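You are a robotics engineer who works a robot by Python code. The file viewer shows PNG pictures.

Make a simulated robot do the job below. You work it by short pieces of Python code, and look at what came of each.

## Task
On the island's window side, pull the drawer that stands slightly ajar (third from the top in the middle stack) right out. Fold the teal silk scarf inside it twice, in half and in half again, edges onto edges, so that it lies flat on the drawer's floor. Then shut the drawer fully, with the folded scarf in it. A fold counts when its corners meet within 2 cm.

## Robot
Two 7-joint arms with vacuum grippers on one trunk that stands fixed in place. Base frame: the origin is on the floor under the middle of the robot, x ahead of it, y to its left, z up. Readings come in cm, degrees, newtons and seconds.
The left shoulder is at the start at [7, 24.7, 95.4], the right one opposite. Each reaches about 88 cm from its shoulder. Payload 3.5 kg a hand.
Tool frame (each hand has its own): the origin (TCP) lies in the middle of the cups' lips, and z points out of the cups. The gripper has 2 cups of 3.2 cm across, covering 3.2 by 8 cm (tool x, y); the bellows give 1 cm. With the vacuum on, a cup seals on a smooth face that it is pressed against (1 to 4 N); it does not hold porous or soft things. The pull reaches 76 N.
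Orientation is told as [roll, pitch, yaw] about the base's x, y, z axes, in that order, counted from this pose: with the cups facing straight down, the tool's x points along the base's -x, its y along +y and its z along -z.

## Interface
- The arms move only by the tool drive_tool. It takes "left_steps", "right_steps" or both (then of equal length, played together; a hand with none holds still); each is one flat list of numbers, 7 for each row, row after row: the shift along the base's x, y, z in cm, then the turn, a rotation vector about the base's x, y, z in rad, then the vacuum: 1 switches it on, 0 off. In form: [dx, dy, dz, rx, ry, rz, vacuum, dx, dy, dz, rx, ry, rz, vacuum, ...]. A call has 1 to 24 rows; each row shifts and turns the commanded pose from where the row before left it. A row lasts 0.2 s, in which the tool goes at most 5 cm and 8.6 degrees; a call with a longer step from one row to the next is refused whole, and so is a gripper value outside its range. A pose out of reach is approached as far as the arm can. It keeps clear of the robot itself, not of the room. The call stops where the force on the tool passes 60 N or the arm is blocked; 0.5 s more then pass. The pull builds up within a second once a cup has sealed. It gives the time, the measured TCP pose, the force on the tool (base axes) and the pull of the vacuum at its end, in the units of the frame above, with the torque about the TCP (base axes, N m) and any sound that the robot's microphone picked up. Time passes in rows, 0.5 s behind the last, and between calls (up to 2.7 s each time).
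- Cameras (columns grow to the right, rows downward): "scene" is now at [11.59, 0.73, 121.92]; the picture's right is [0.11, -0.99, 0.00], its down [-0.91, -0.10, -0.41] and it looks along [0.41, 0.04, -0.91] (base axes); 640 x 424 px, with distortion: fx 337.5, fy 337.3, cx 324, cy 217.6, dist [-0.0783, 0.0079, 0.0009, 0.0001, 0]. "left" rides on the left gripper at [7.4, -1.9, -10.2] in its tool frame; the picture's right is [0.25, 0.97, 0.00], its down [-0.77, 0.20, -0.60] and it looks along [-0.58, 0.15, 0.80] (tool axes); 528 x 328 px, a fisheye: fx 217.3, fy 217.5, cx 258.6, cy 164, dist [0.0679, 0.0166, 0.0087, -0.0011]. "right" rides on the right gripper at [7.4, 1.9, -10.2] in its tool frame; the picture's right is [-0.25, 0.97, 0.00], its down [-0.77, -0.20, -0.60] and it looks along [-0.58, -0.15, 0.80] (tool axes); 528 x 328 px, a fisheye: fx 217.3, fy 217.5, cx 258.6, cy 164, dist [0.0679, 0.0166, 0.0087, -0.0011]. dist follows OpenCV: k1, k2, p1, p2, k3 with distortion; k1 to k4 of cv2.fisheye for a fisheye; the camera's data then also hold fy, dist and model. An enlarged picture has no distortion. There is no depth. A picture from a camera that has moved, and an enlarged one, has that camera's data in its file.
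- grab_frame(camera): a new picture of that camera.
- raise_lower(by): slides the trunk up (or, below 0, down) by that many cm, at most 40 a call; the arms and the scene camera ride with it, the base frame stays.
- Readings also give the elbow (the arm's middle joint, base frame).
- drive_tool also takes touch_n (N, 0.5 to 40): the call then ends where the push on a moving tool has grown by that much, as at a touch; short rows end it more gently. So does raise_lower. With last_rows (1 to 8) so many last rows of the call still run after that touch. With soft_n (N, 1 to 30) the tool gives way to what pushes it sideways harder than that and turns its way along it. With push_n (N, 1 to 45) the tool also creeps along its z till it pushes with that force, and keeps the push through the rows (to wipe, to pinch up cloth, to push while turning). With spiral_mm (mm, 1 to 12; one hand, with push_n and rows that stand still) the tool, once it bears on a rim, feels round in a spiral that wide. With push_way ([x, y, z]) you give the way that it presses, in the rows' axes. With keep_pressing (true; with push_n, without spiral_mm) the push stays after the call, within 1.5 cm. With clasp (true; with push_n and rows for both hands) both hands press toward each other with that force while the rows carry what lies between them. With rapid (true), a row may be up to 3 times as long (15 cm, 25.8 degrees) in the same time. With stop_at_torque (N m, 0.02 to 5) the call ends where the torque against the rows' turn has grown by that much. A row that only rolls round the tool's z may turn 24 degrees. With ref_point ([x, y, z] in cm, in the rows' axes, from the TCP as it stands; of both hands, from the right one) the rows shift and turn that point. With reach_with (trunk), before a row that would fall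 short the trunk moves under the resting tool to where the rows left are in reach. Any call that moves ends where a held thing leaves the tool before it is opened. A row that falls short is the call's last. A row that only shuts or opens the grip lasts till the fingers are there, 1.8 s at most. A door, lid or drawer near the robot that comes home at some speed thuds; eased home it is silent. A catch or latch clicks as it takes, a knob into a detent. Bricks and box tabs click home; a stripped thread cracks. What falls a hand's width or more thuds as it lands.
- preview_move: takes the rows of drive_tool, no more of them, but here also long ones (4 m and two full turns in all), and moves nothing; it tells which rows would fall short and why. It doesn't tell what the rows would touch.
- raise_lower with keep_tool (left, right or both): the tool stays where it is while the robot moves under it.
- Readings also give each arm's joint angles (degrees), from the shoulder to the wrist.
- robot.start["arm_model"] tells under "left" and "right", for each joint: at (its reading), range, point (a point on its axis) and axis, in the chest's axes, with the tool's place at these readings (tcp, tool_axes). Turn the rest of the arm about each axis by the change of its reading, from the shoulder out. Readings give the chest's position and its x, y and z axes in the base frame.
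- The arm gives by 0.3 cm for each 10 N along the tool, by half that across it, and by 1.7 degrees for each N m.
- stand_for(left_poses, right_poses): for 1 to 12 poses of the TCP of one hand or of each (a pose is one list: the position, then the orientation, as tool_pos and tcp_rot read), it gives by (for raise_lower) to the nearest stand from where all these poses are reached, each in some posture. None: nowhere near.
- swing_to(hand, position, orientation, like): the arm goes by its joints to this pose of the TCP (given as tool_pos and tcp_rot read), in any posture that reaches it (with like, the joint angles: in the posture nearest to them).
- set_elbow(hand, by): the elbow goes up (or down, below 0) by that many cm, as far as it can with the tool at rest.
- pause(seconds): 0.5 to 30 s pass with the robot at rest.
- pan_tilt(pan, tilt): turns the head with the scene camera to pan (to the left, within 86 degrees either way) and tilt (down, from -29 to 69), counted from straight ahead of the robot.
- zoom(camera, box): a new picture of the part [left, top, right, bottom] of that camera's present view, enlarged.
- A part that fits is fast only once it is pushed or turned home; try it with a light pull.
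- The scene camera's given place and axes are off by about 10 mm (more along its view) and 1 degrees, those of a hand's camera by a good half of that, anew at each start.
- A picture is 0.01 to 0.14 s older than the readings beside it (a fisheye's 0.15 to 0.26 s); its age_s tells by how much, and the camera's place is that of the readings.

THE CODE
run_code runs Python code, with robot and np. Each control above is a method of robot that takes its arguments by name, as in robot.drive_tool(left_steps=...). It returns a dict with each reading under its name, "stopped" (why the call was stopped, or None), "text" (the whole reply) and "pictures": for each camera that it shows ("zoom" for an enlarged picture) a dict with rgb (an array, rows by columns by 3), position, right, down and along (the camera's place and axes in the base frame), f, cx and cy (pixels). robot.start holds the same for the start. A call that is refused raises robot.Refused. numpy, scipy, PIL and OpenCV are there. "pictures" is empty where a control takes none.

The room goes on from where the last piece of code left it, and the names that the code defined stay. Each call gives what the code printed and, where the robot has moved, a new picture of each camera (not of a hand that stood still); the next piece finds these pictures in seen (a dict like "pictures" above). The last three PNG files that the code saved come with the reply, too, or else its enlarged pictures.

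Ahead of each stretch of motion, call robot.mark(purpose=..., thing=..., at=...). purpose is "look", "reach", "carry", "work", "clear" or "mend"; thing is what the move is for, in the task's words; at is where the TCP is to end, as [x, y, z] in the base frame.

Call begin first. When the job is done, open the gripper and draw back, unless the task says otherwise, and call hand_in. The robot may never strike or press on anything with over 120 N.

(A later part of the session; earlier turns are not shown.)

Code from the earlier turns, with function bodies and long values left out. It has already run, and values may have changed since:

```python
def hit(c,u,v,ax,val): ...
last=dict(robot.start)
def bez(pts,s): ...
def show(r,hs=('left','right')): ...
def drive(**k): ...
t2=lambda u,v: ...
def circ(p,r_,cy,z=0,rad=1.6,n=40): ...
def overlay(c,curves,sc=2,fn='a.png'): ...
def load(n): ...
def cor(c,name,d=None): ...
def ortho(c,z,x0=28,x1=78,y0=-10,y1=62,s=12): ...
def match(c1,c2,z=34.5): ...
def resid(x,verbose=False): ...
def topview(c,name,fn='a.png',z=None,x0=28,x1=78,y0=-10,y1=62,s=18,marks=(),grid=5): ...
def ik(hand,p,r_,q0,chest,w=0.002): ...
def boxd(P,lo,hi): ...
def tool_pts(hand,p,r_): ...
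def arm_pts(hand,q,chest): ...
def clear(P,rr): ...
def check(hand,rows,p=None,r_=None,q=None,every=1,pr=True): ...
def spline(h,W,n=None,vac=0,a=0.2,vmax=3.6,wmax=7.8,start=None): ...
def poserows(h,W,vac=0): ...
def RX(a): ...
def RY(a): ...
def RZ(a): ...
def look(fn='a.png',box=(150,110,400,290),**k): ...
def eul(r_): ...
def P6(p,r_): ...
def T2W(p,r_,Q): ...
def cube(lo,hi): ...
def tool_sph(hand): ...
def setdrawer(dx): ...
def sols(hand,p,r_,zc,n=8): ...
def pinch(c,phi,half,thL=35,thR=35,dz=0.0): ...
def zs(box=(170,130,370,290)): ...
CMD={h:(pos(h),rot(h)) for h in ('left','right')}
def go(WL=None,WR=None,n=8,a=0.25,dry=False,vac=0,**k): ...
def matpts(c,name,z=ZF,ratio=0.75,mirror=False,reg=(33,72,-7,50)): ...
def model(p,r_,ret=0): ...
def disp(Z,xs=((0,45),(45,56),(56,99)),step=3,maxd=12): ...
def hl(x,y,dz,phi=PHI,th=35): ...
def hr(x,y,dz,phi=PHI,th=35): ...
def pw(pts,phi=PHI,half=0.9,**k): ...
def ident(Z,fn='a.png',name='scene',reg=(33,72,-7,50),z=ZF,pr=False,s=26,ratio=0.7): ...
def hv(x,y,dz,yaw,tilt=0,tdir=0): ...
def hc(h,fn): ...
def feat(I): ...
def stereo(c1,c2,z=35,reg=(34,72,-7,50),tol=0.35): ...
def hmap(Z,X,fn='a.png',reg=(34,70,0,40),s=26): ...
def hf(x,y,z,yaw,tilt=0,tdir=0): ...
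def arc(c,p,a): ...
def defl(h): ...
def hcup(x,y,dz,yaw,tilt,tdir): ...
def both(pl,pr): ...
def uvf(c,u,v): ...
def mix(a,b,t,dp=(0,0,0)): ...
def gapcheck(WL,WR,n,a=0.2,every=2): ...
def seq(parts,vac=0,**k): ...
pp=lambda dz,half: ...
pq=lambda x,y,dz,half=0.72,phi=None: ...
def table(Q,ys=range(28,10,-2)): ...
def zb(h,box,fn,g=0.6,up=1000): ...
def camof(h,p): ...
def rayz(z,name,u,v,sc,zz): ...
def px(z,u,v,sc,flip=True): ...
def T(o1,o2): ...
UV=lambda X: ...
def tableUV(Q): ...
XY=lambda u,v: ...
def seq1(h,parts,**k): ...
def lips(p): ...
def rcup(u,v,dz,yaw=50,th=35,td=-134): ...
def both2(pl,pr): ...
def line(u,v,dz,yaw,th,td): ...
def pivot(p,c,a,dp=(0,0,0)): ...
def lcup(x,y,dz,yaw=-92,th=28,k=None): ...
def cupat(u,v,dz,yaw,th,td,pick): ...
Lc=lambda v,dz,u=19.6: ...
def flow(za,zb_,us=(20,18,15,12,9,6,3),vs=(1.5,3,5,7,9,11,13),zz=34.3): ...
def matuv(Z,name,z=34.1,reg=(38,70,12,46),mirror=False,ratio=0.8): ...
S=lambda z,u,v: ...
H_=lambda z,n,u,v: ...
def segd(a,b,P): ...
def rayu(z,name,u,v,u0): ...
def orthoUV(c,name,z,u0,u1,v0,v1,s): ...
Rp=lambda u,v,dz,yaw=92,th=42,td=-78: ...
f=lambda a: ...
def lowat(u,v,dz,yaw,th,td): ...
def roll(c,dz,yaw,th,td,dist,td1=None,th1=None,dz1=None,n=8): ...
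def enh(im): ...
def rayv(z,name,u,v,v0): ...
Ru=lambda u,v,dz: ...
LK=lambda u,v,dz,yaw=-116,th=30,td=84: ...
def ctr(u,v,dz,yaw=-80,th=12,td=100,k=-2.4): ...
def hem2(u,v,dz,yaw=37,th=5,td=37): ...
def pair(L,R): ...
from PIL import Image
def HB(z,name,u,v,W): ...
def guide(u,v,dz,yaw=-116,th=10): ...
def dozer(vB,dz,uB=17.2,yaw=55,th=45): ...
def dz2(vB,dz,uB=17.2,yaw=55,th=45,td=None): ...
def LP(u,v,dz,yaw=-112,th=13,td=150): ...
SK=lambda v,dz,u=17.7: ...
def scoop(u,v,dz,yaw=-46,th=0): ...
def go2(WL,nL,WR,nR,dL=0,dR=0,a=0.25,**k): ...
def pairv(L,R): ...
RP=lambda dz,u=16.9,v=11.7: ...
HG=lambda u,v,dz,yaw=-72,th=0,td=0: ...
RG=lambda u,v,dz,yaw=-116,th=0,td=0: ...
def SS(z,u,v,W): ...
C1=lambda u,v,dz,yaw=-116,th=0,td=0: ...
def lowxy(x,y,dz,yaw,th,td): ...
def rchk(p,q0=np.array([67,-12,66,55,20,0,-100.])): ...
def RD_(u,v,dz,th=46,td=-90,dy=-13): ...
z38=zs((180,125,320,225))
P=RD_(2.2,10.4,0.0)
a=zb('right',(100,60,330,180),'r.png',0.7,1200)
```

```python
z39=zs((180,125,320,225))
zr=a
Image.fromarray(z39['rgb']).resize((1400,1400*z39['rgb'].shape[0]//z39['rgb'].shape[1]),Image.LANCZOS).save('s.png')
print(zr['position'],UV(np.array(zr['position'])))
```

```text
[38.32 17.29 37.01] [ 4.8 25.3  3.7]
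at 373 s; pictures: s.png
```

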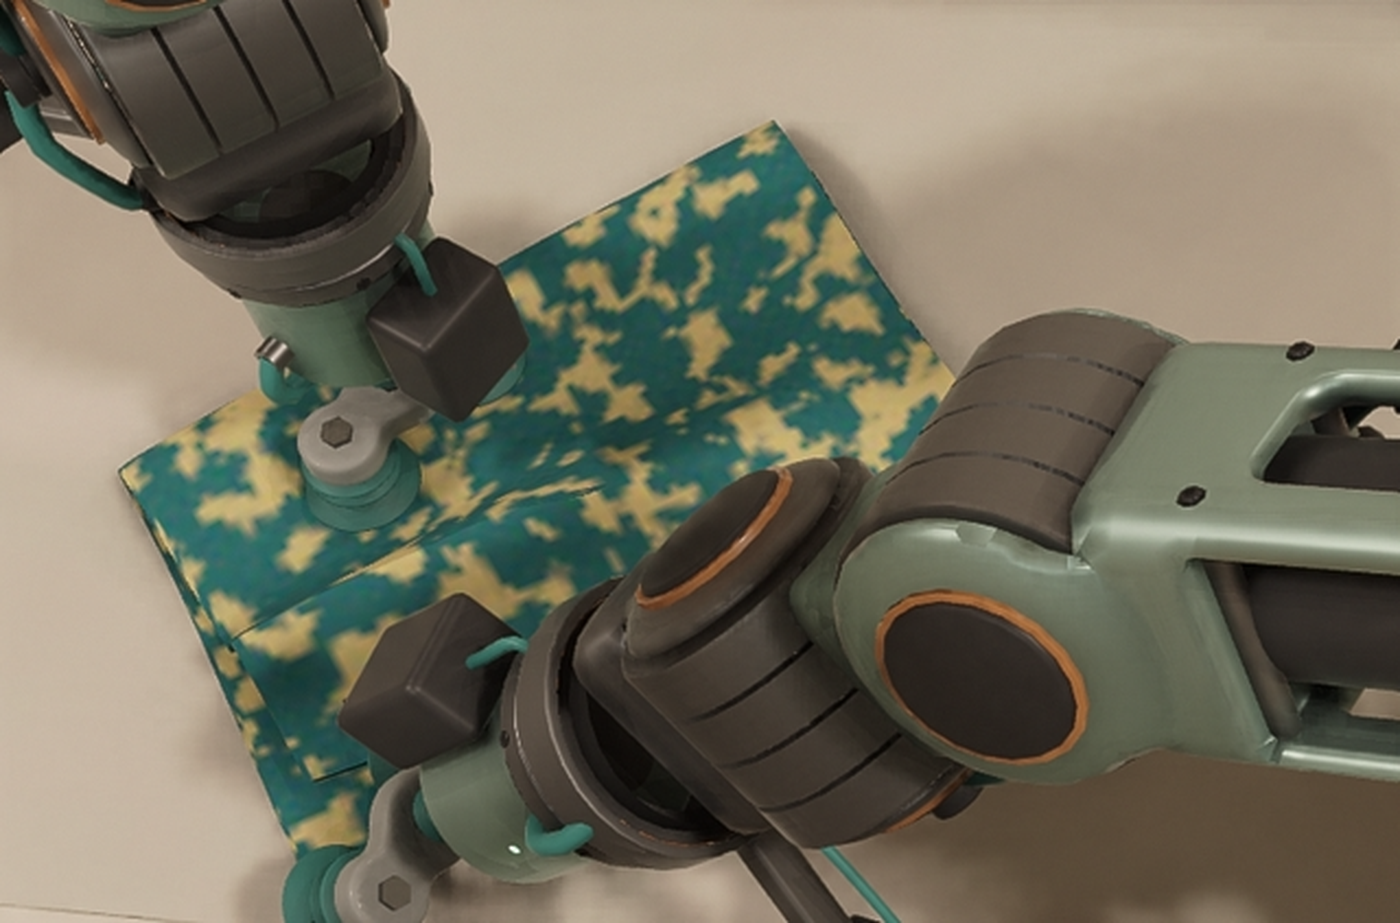

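```python
c=cor(z39,'scene'); sc=1400/640
for nm,(u,v),zz in [('upK',(312,779),34.2),('hem',(365,765),34.0),('ridgeK',(235,640),36.0),('ridge',(590,490),36.0),('F',(118,470),33.8),('G',(773,121),33.8)]:
    print(nm,UV(hit(c,(u+.5)/sc-.5,(v+.5)/sc-.5,2,zz)))
flow(z38,z39,us=(18,15,12,9,6,3,0,-1),vs=(1.5,3,5,7,9))
for nm,(u,v) in [('uphem',(690,385)),('uphem',(900,350)),('lowhem',(600,508)),('lowhem',(1100,470)),('lowK',(298,518))]:
    print(nm,[UV(rayz(zr,'right',u,v,1200/zr['rgb'].shape[1],zz)) for zz in (33.5,33.8,34.1)])
print([UV(l) for l in lips(CMD['right'])])
```

```text
upK [-2.1 11.2  0.9]
hem [-0.8 11.6  0.7]
ridgeK [-1.6  7.5  2.7]
ridge [8.3 9.3 2.7]
F [-1.5 -0.7  0.5]
G [19.7  0.5  0.5]
u\v (1.5, 3, 5, 7, 9)
18   0.0, 0.1    0.0, 0.1   -0.0, 0.1    0.0, 0.2?  -0.6, 0.7?
15   0.0, 0.1    0.0, 0.1   -1.3, 0.4?  -8.4, 4.0?  -2.6,-0.2?
12   0.0, 0.0    0.0, 0.1    0.0, 0.1    0.3, 0.1?   1.3,-6.7?
9  -0.0, 0.1   -0.2, 0.0   -0.1, 0.0?  -3.3,-2.8?  -3.3, 0.4?
6   0.0, 0.0    0.1, 0.1?   0.4,-1.0?   0.4, 2.4?  -1.5, 5.0 
3   0.0, 0.0    0.0, 0.1    3.8, 5.7?   1.0, 5.6?  -0.9,-5.2?
0   0.0, 0.0   -0.0, 0.1   -0.1, 0.1?   0.3, 0.6?  -1.7, 2.1?
-1   0.0, 0.0    0.0, 0.1?   0.1,-0.1?   0.2, 0.7?   1.4, 1.4?
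uphem [array([ 1.8, 10.9,  0.2]), array([ 2. , 11.9,  0.5]), array([ 2.2, 12.8,  0.8])]
uphem [array([ 4.4, 11.2,  0.2]), array([ 4.4, 12.1,  0.5]), array([ 4.4, 13.1,  0.8])]
lowhem [array([ 1.2, 14.7,  0.2]), array([ 1.5, 15.4,  0.5]), array([ 1.7, 16.1,  0.8])]
lowhem [array([ 5.6, 15.3,  0.2]), array([ 5.5, 16. ,  0.5]), array([ 5.4, 16.6,  0.8])]
lowK [array([-3.5, 13.6,  0.2]), array([-2.9, 14.4,  0.5]), array([-2.3, 15.1,  0.8])]
[array([-2.7, 16.4,  0.8]), array([ 1.1, 13.5,  0. ])]
at 373 s; pictures: none, as the robot has not moved
```

```python
robot.mark(purpose='mend',thing='teal silk scarf',at=list(map(float,RD_(2.2,10.0,-0.45)[0])))
W=[RD_(1.3,13.2,1.4),RD_(1.9,11.4,2.5),RD_(2.2,10.15,1.6),RD_(2.2,10.0,-0.45)]
go(None,W,n=10,a=0.25,dry=True)
r=go(None,W,n=10,a=0.25)
a=zb('right',(100,60,330,180),'r.png',0.7,1200)
b=hc('left','l.png')
print(last['right_force'],last['left_force'])
```

```text
right
1 [41.97 29.58 35.09] err0.0 tool (1.6, 'front', 9) arm (3.1, 'front', 17) [ 63. -15.  71.  60.  22.   2. -99.]
2 [42.08 29.6  35.72] err0.0 tool (1.8, 'front', 9) arm (3.2, 'front', 17) [ 64. -15.  71.  61.  23.   2. -98.]
3 [42.4  29.67 36.47] err0.0 tool (2.1, 'front', 9) arm (3.5, 'front', 17) [ 64. -14.  72.  62.  24.   2. -98.]
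4 [43.13 30.   37.12] err0.0 tool (2.8, 'front', 9) arm (4.2, 'front', 17) [ 65. -15.  72.  60.  24.   1. -97.]
5 [44.   30.44 37.44] err0.0 tool (3.7, 'front', 9) arm (5.1, 'front', 16) [ 66. -16.  72.  58.  25.  -1. -98.]
6 [44.83 30.91 37.02] err0.0 tool (4.5, 'front', 9) arm (5.7, 'front', 9) [ 65. -18.  72.  53.  25.  -3. -98.]
7 [45.17 31.14 36.27] err0.0 tool (4.8, 'front', 9) arm (5.2, 'front', 9) [ 64. -19.  71.  50.  24.  -5. -99.]
8 [45.23 31.2  35.39] err0.0 tool (4.9, 'front', 9) arm (4.5, 'front', 9) [  63.  -20.   71.   48.   23.   -6. -100.]
9 [45.25 31.21 34.73] err0.0 tool (4.9, 'front', 9) arm (4.0, 'front', 9) [  63.  -21.   70.   46.   23.   -6. -100.]
10 [45.25 31.21 34.49] err0.0 tool (4.9, 'front', 9) arm (3.8, 'front', 9) [  62.  -21.   70.   46.   23.   -7. -101.]
every row is in reach
t 375.4 stopped None chest [-0.04, 0.15, 80.47] []
  right [44.96, 31.18, 34.58] [13.0, -44.9, 71.8] F [-1.7, 0.5, 4.2] T [-0.1, -0.07, -0.02] pull 0.1 q [62.6, -21.0, 68.5, 46.2, 21.5, -6.6, -99.3] el [34.91, -9.33, 64.59]
[-1.7, 0.5, 4.2] [0.2, 0.6, 3.9]
at 375 s; pictures: scene, right, r.png, l.png
```

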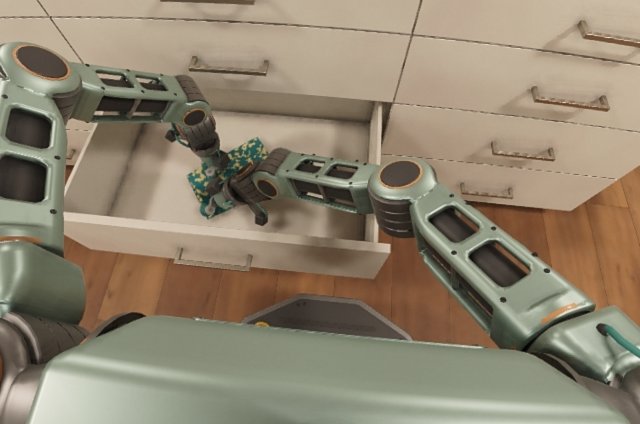

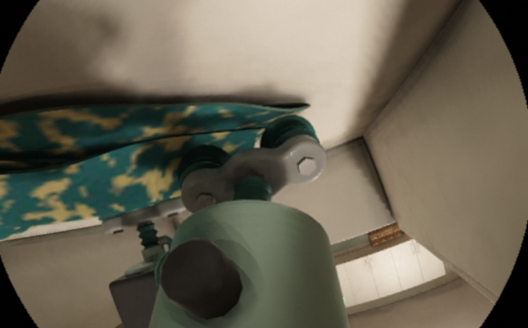

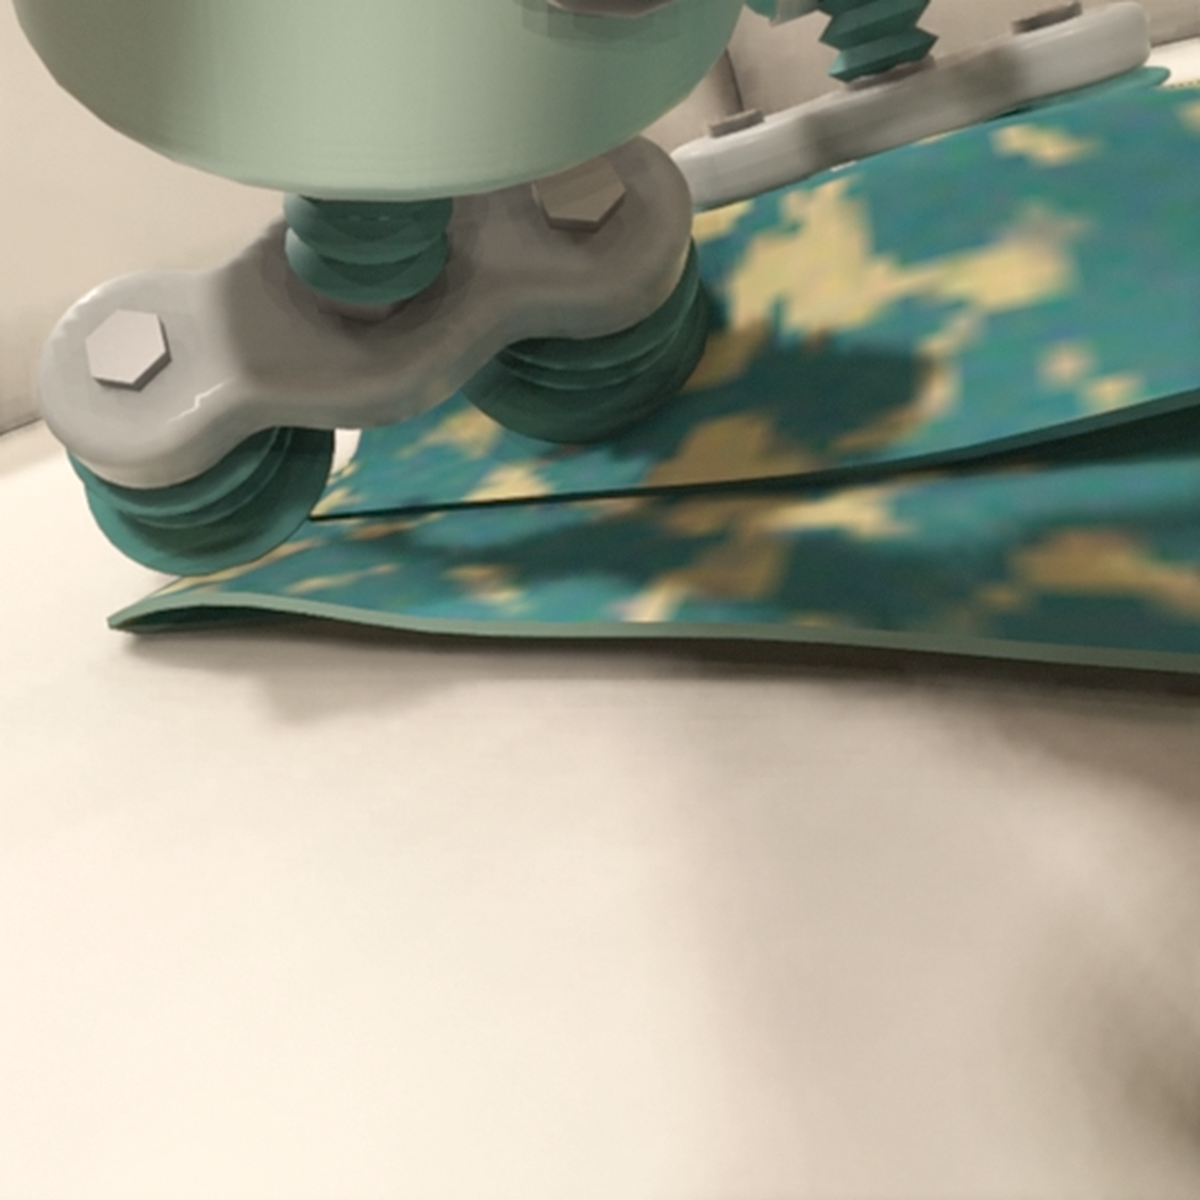

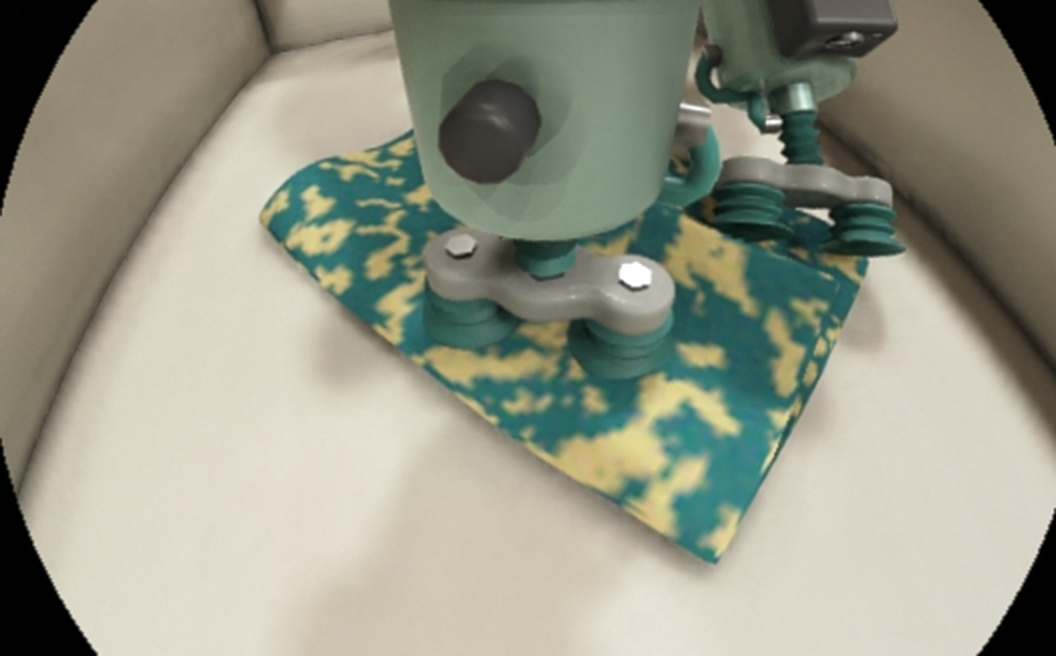

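```python
robot.mark(purpose='mend',thing='teal silk scarf',at=list(map(float,RD_(1.6,12.2,-0.5)[0])))
r=go(None,[RD_(1.6,12.2,-0.5)],n=3,a=0.3)
a=zb('right',(100,60,330,180),'r.png',0.7,1200)
b=hc('left','l.png')
print(last['right_force'],last['left_force'])
```

```text
t 376.2 stopped None chest [0.03, -0.0, 80.45] []
  right [43.2, 30.15, 34.5] [12.7, -44.8, 71.9] F [1.2, 1.6, 2.9] T [-0.05, -0.09, 0.03] pull 0.0 q [62.1, -16.9, 70.5, 54.8, 22.0, -0.8, -100.2] el [36.26, -11.71, 63.73]
[1.2, 1.6, 2.9] [-0.3, 0.6, 3.6]
at 376 s; pictures: scene, right, r.png, l.png
```

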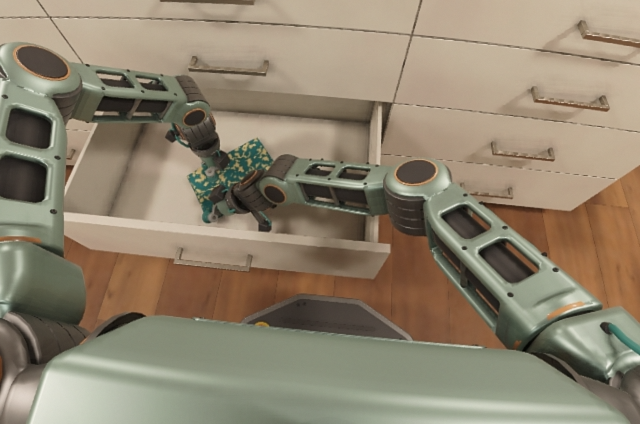

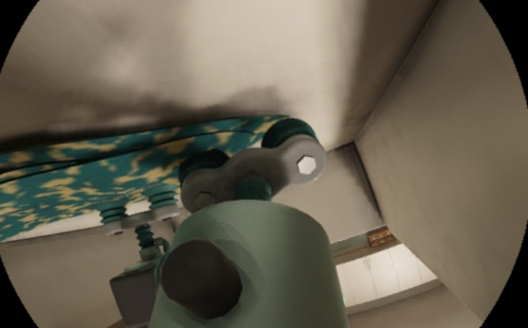

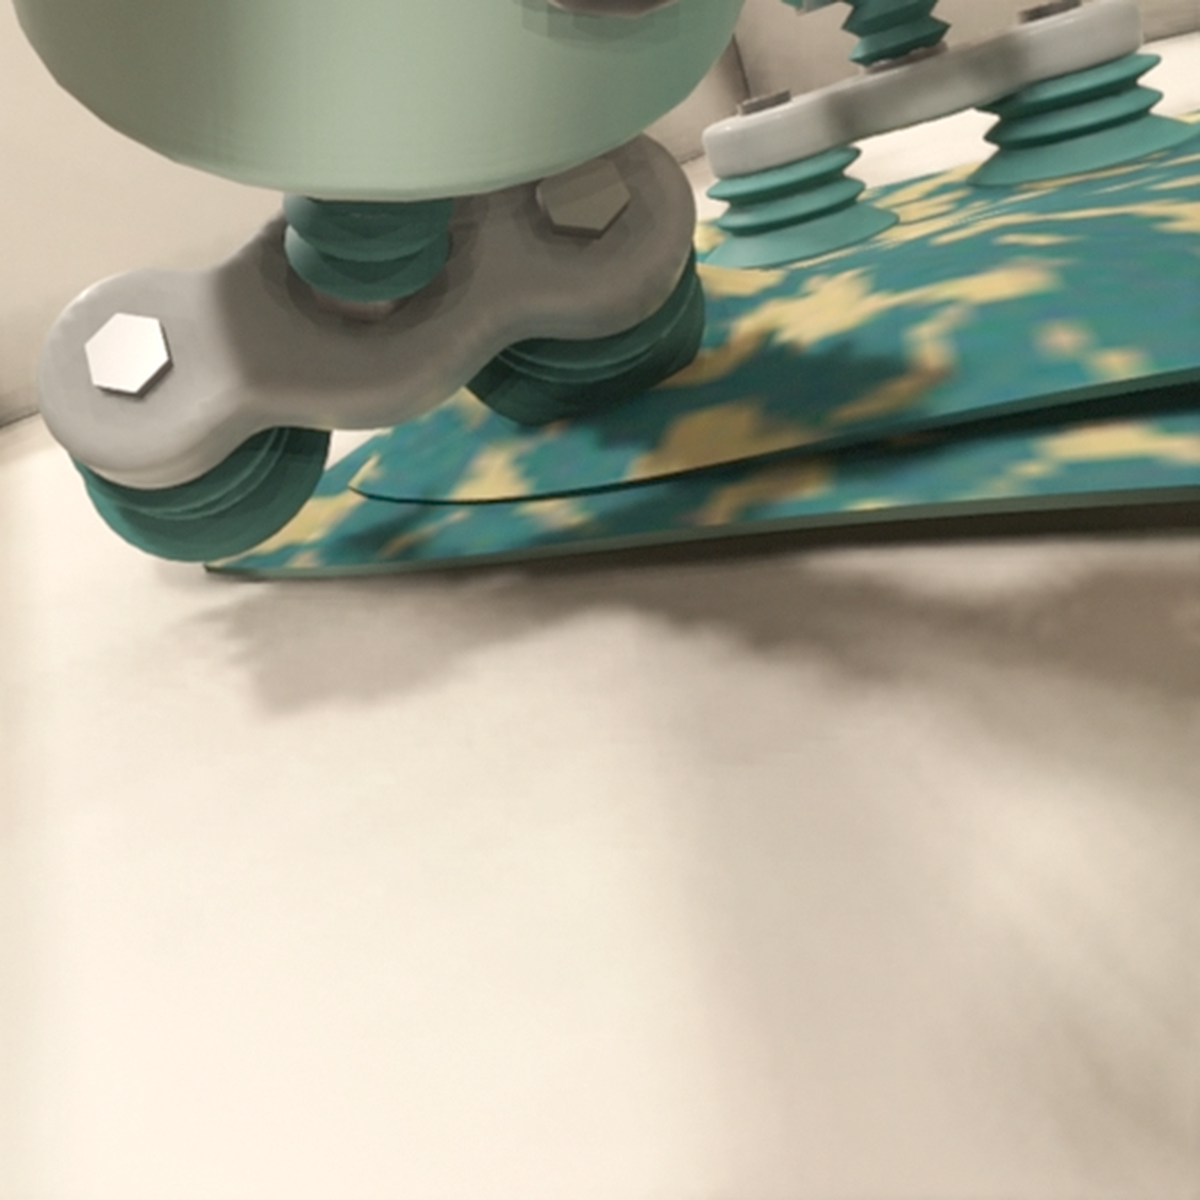

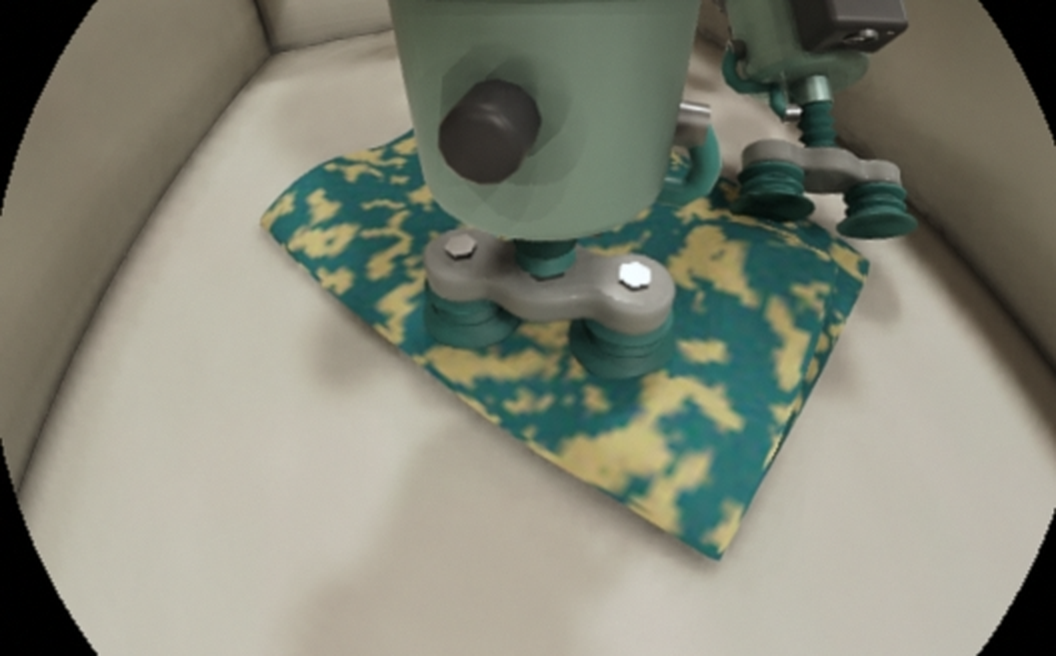

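```python
zr=a
z40=zs((180,125,320,225))
Image.fromarray(z40['rgb']).resize((1400,1400*z40['rgb'].shape[0]//z40['rgb'].shape[1]),Image.LANCZOS).save('s.png')
for nm,(u,v) in [('upK',(350,488)),('uphem',(560,497)),('uphem',(900,435)),('uphem',(1190,375)),('lowK',(205,570)),('lowhem',(600,550)),('lowhem',(1100,500))]:
    print(nm,[UV(rayz(zr,'right',u,v,1200/zr['rgb'].shape[1],zz)) for zz in (33.5,33.8,34.1)])
flow(z39,z40,us=(18,15,12,9,6,3,0,-1),vs=(1.5,3,5,7,9))
zr2=zb('right',(0,90,200,240),'r.png',0.7,1200)
```

```text
upK [array([-2. , 12.3,  0.2]), array([-1.4, 13.1,  0.5]), array([-0.9, 14. ,  0.8])]
uphem [array([ 1.4, 13.7,  0.2]), array([ 1.6, 14.4,  0.5]), array([ 1.9, 15.1,  0.8])]
uphem [array([ 4.6, 13.4,  0.2]), array([ 4.6, 14.1,  0.5]), array([ 4.6, 14.9,  0.8])]
uphem [array([ 6.8, 13. ,  0.2]), array([ 6.6, 13.8,  0.5]), array([ 6.5, 14.6,  0.8])]
lowK [array([-3.1, 14.4,  0.2]), array([-2.5, 15. ,  0.5]), array([-1.9, 15.7,  0.8])]
lowhem [array([ 2.1, 15. ,  0.2]), array([ 2.3, 15.7,  0.5]), array([ 2.5, 16.3,  0.8])]
lowhem [array([ 5.7, 15.1,  0.2]), array([ 5.7, 15.8,  0.5]), array([ 5.6, 16.4,  0.8])]
u\v (1.5, 3, 5, 7, 9)
18  -0.1, 0.2   -0.1, 0.3   -0.1, 0.2   -0.1, 0.1   -0.0, 0.1 
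15   0.0, 0.2   -0.1, 0.2   -0.1, 0.1   -0.2, 0.3   -3.4, 3.4?
12   0.0, 0.1    0.0, 0.1   -0.0, 0.0   -0.2, 0.6    3.9, 3.6?
9   0.1, 0.0    0.0, 0.0   -0.0, 0.1   -0.4, 0.7?  -0.5, 0.2?
6   0.0, 0.0    0.0, 0.0    0.0, 0.0    0.0, 0.7?   0.7, 0.8?
3   0.0, 0.0    0.0, 0.0    0.0, 0.0    0.1, 0.0?   1.7,-1.2?
0   0.0, 0.2    0.0, 0.2    0.1, 0.0   -1.0,-1.6?   1.5,-2.6?
-1   0.0, 0.2    0.0, 0.2    0.1,-0.1    0.7,-0.4?   5.6,-9.9?
at 376 s; pictures: s.png, r.png
```

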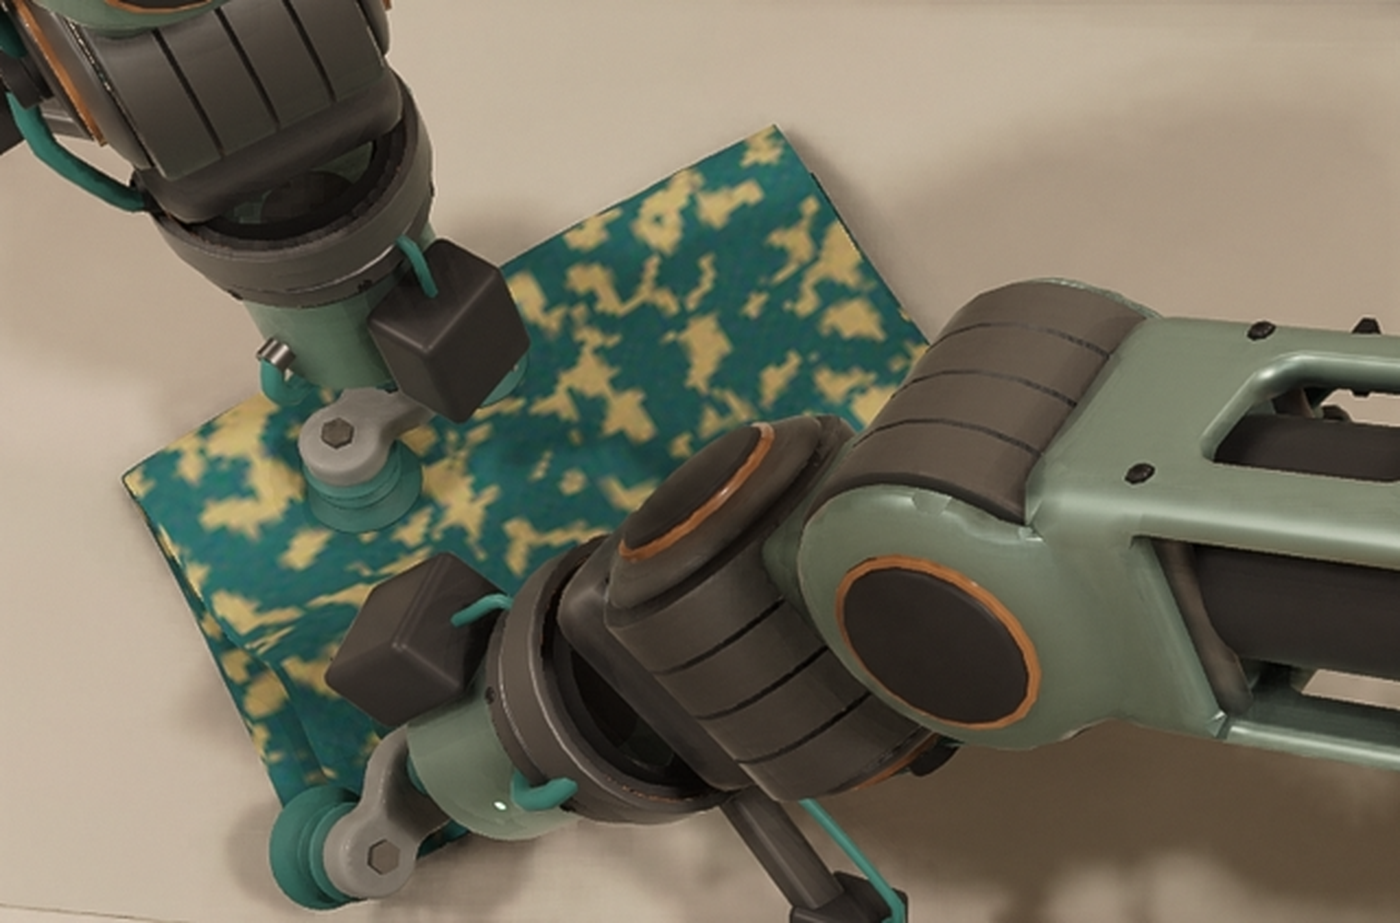

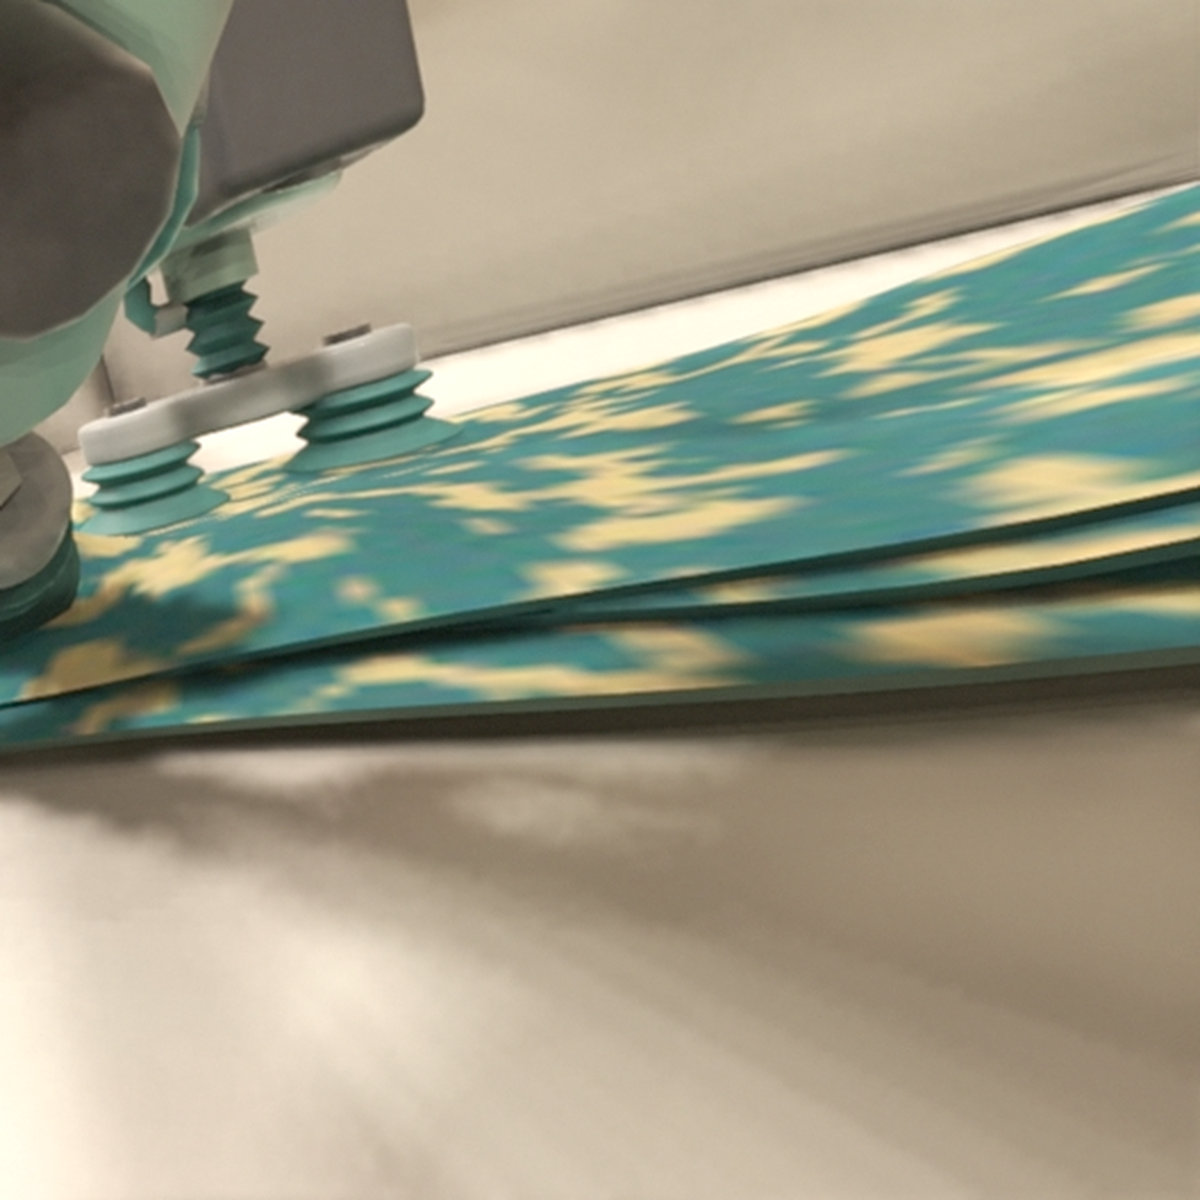

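```python
robot.mark(purpose='mend',thing='teal silk scarf',at=list(map(float,RD_(1.0,13.2,-0.55)[0])))
r=go(None,[RD_(1.0,13.2,-0.55)],n=2,a=0.3)
zr=zb('right',(100,60,330,180),'r.png',0.7,1200)
b=hc('left','l.png')
z41=zs((180,125,320,225))
Image.fromarray(z41['rgb']).resize((1400,1400*z41['rgb'].shape[0]//z41['rgb'].shape[1]),Image.LANCZOS).save('s.png')
flow(z40,z41,us=(18,15,12,9,6,3,0,-1),vs=(1.5,3,5,7,9))
print(last['right_force'],last['left_force'])
```

```text
t 377.1 stopped None chest [0.03, -0.0, 80.45] []
  right [42.16, 29.75, 34.36] [12.8, -44.9, 72.0] F [2.2, 1.1, 2.8] T [-0.05, -0.09, 0.05] pull 0.0 q [62.0, -15.7, 70.2, 58.2, 21.6, 1.4, -99.6] el [36.24, -12.12, 63.83]
u\v (1.5, 3, 5, 7, 9)
18  -0.0, 0.1   -0.1, 0.1   -0.1, 0.1   -0.1, 0.1   -0.1, 0.1 
15  -0.0, 0.0   -0.0, 0.0   -0.1, 0.0   -0.1, 0.0   -0.2, 0.0 
12  -0.0,-0.0   -0.0,-0.0   -0.1,-0.0   -0.2,-0.0   -0.2, 0.0 
9   0.0,-0.0   -0.0,-0.0   -0.1, 0.0   -0.1,-0.0   -0.2, 0.1?
6  -0.0,-0.0   -0.0,-0.0    0.0, 0.0   -0.0, 0.1   -0.1, 0.1 
3  -0.0,-0.0   -0.0,-0.0   -0.0,-0.0    0.5, 0.4?  -0.6, 1.2 
0  -0.0, 0.0   -0.0, 0.0   -0.0, 0.0   -0.0, 0.0    0.2, 0.6?
-1  -0.0, 0.0   -0.0, 0.0   -0.0, 0.0   -0.1, 0.0   -0.1, 0.1 
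[2.2, 1.1, 2.8] [-0.1, 0.4, 4.0]
at 377 s; pictures: scene, right, r.png, l.png, s.png
```

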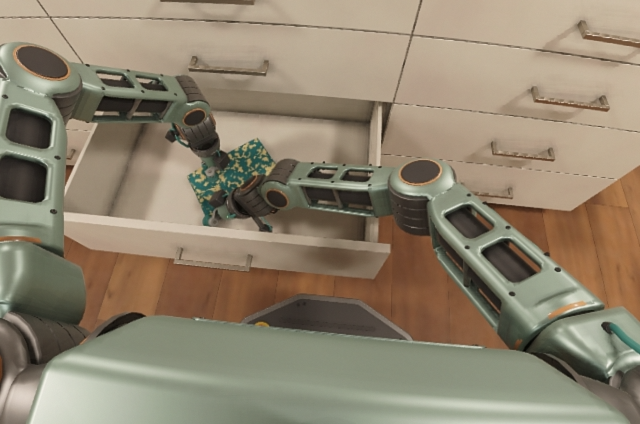

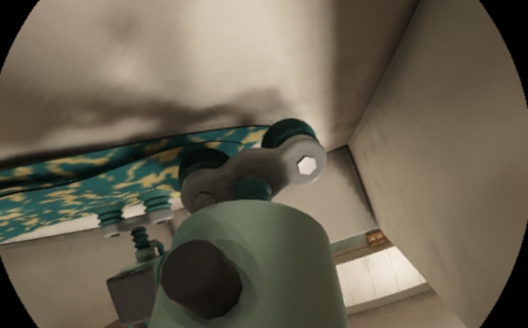

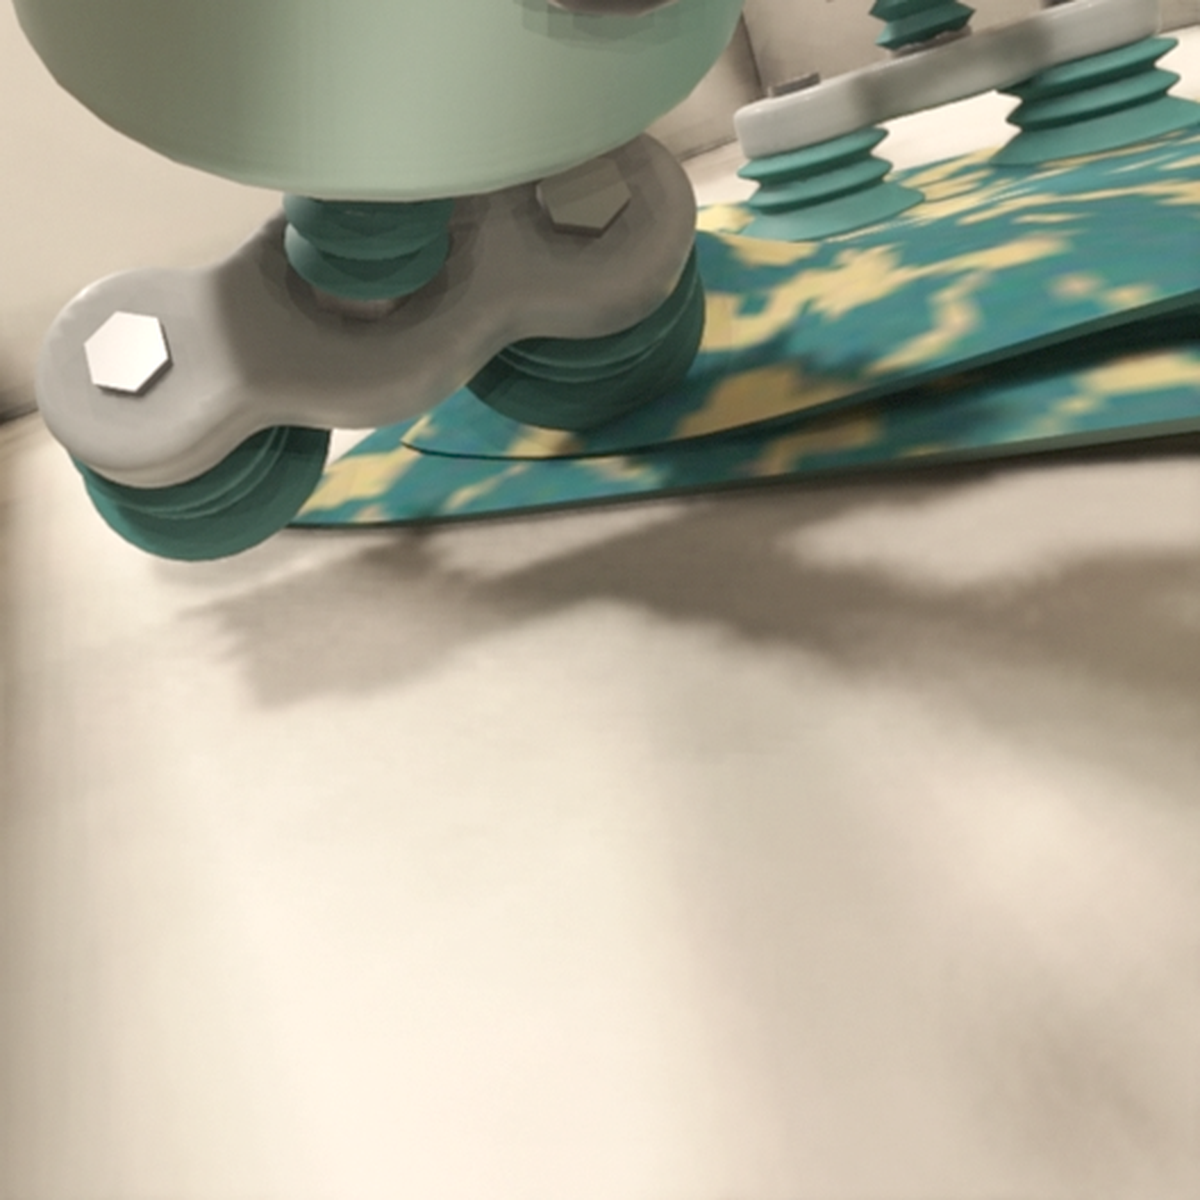

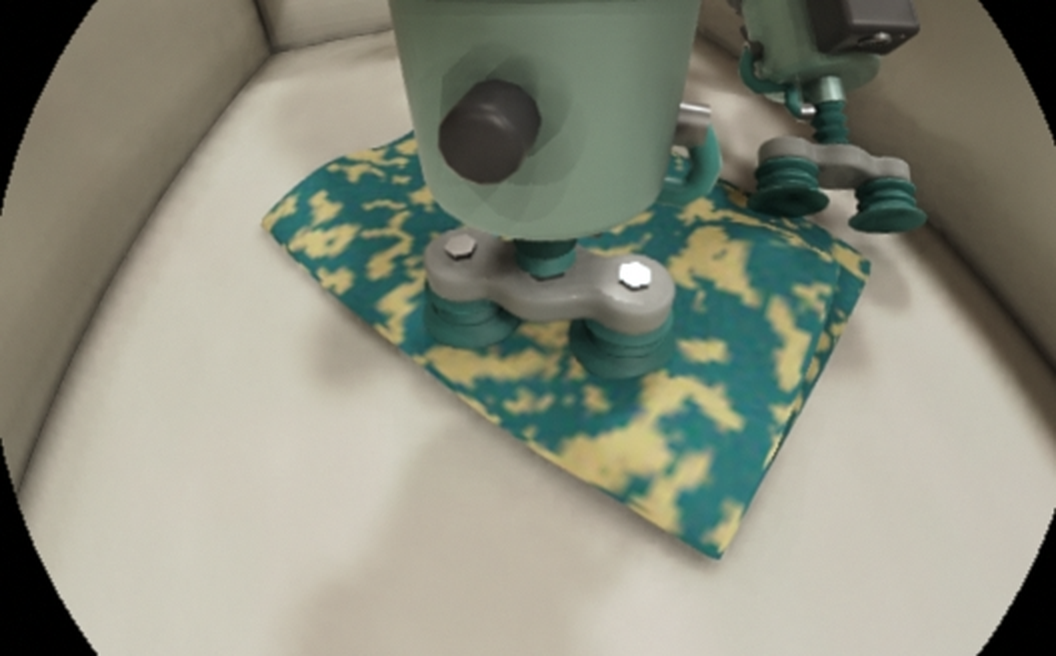

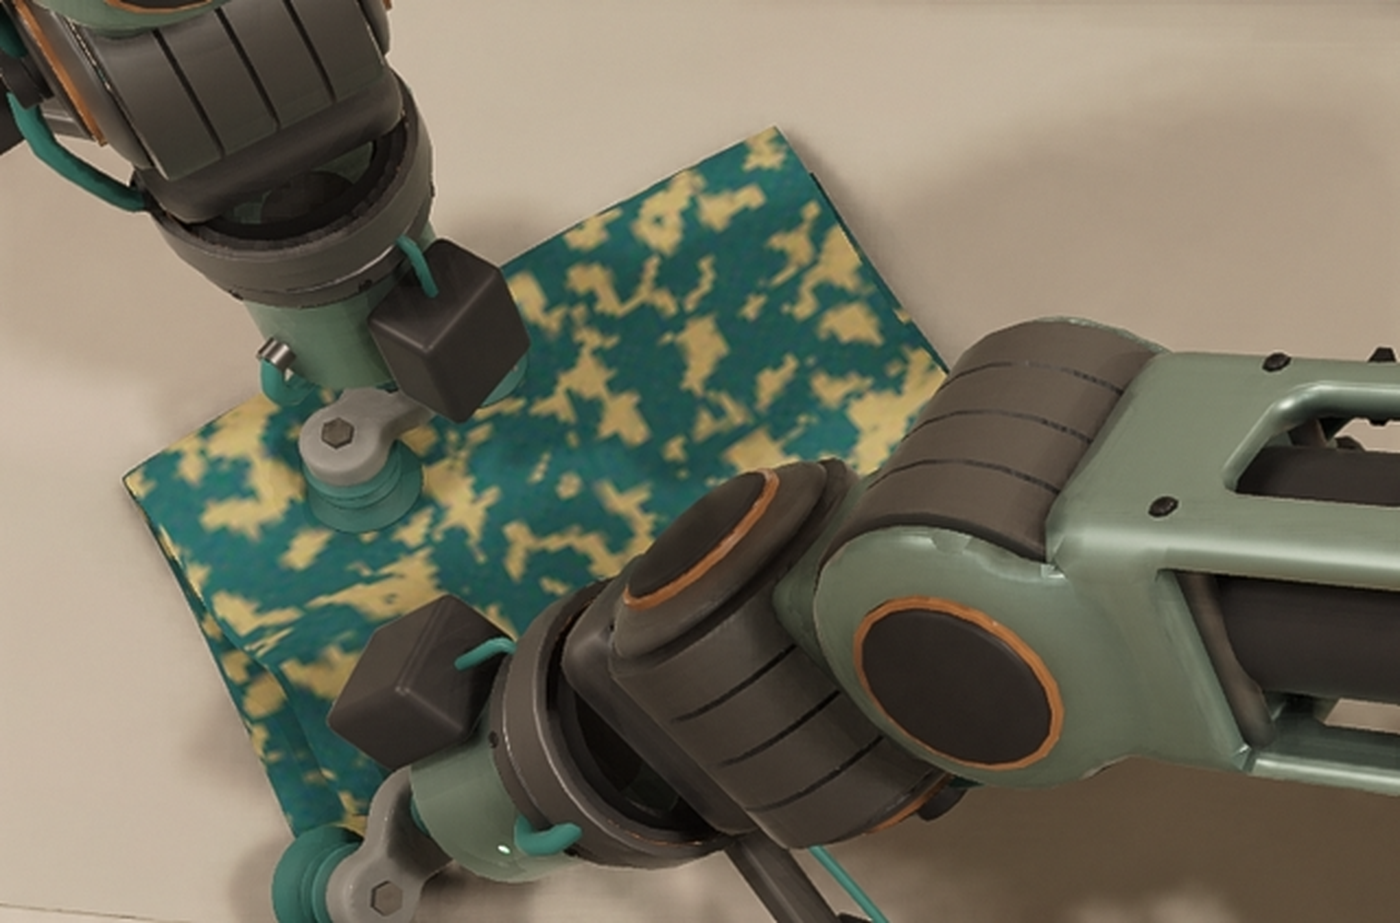

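```python
P=RD_(1.0,13.4,3.5)
pair(CMD['left'],P)
robot.mark(purpose='clear',thing='teal silk scarf',at=list(map(float,P[0])))
r=go(None,[RD_(1.0,13.2,1.2),P],n=5,a=0.3)
zr=zb('right',(100,60,330,220),'r.png',0.7,1200)
b=hc('left','l.png')
z42=zs((180,125,320,225))
Image.fromarray(z42['rgb']).resize((1400,1400*z42['rgb'].shape[0]//z42['rgb'].shape[1]),Image.LANCZOS).save('s.png')
flow(z41,z42,us=(18,15,12,9,6,3,0,-1),vs=(1.5,3,5,7,9))
```

```text
gap 6.2 (11, 1) L (4.1, 'h2', 13) [  89.   30.   42.   77.   43.   -9. -155.] 0.0 R (1.6, 'front', 9) [ 66. -13.  73.  66.  25.   5. -96.] 0.0
t 378.5 stopped None chest [0.04, 0.01, 80.45] []
  right [41.85, 29.7, 38.59] [13.2, -44.8, 71.5] F [-0.2, 0.1, 0.0] T [-0.02, 0.04, 0.01] pull 0.0 q [66.7, -13.4, 72.4, 66.6, 24.3, 4.5, -95.0] el [38.19, -13.39, 66.42]
u\v (1.5, 3, 5, 7, 9)
18   0.0,-0.0    0.0,-0.0    0.0,-0.0   -0.0,-0.0    0.0, 0.0?
15   0.0,-0.0    0.0,-0.0    0.0,-0.0    0.0, 0.0   -0.2, 0.4?
12   0.0,-0.0    0.0,-0.0    0.0,-0.0    0.1, 0.0    4.4, 1.0?
9  -0.0, 0.0   -0.0, 0.0    0.0,-0.0    0.1, 0.1?   0.8, 1.8?
6  -0.0, 0.0   -0.0, 0.1   -0.2, 0.8?  -0.0,-0.0?   1.1,-1.4?
3   0.0,-0.0   -0.0, 0.0   -0.0, 0.0?   2.1, 1.0?   0.9,-4.8 
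0   0.0,-0.0    0.0,-0.1   -0.0, 0.2?  -0.4, 0.1?  -1.2,-2.3?
-1  -0.0,-0.0   -0.0,-0.1   -0.1, 0.2?  -0.2, 0.1?  -0.3,-0.2
at 378 s; pictures: scene, right, r.png, l.png, s.png
```

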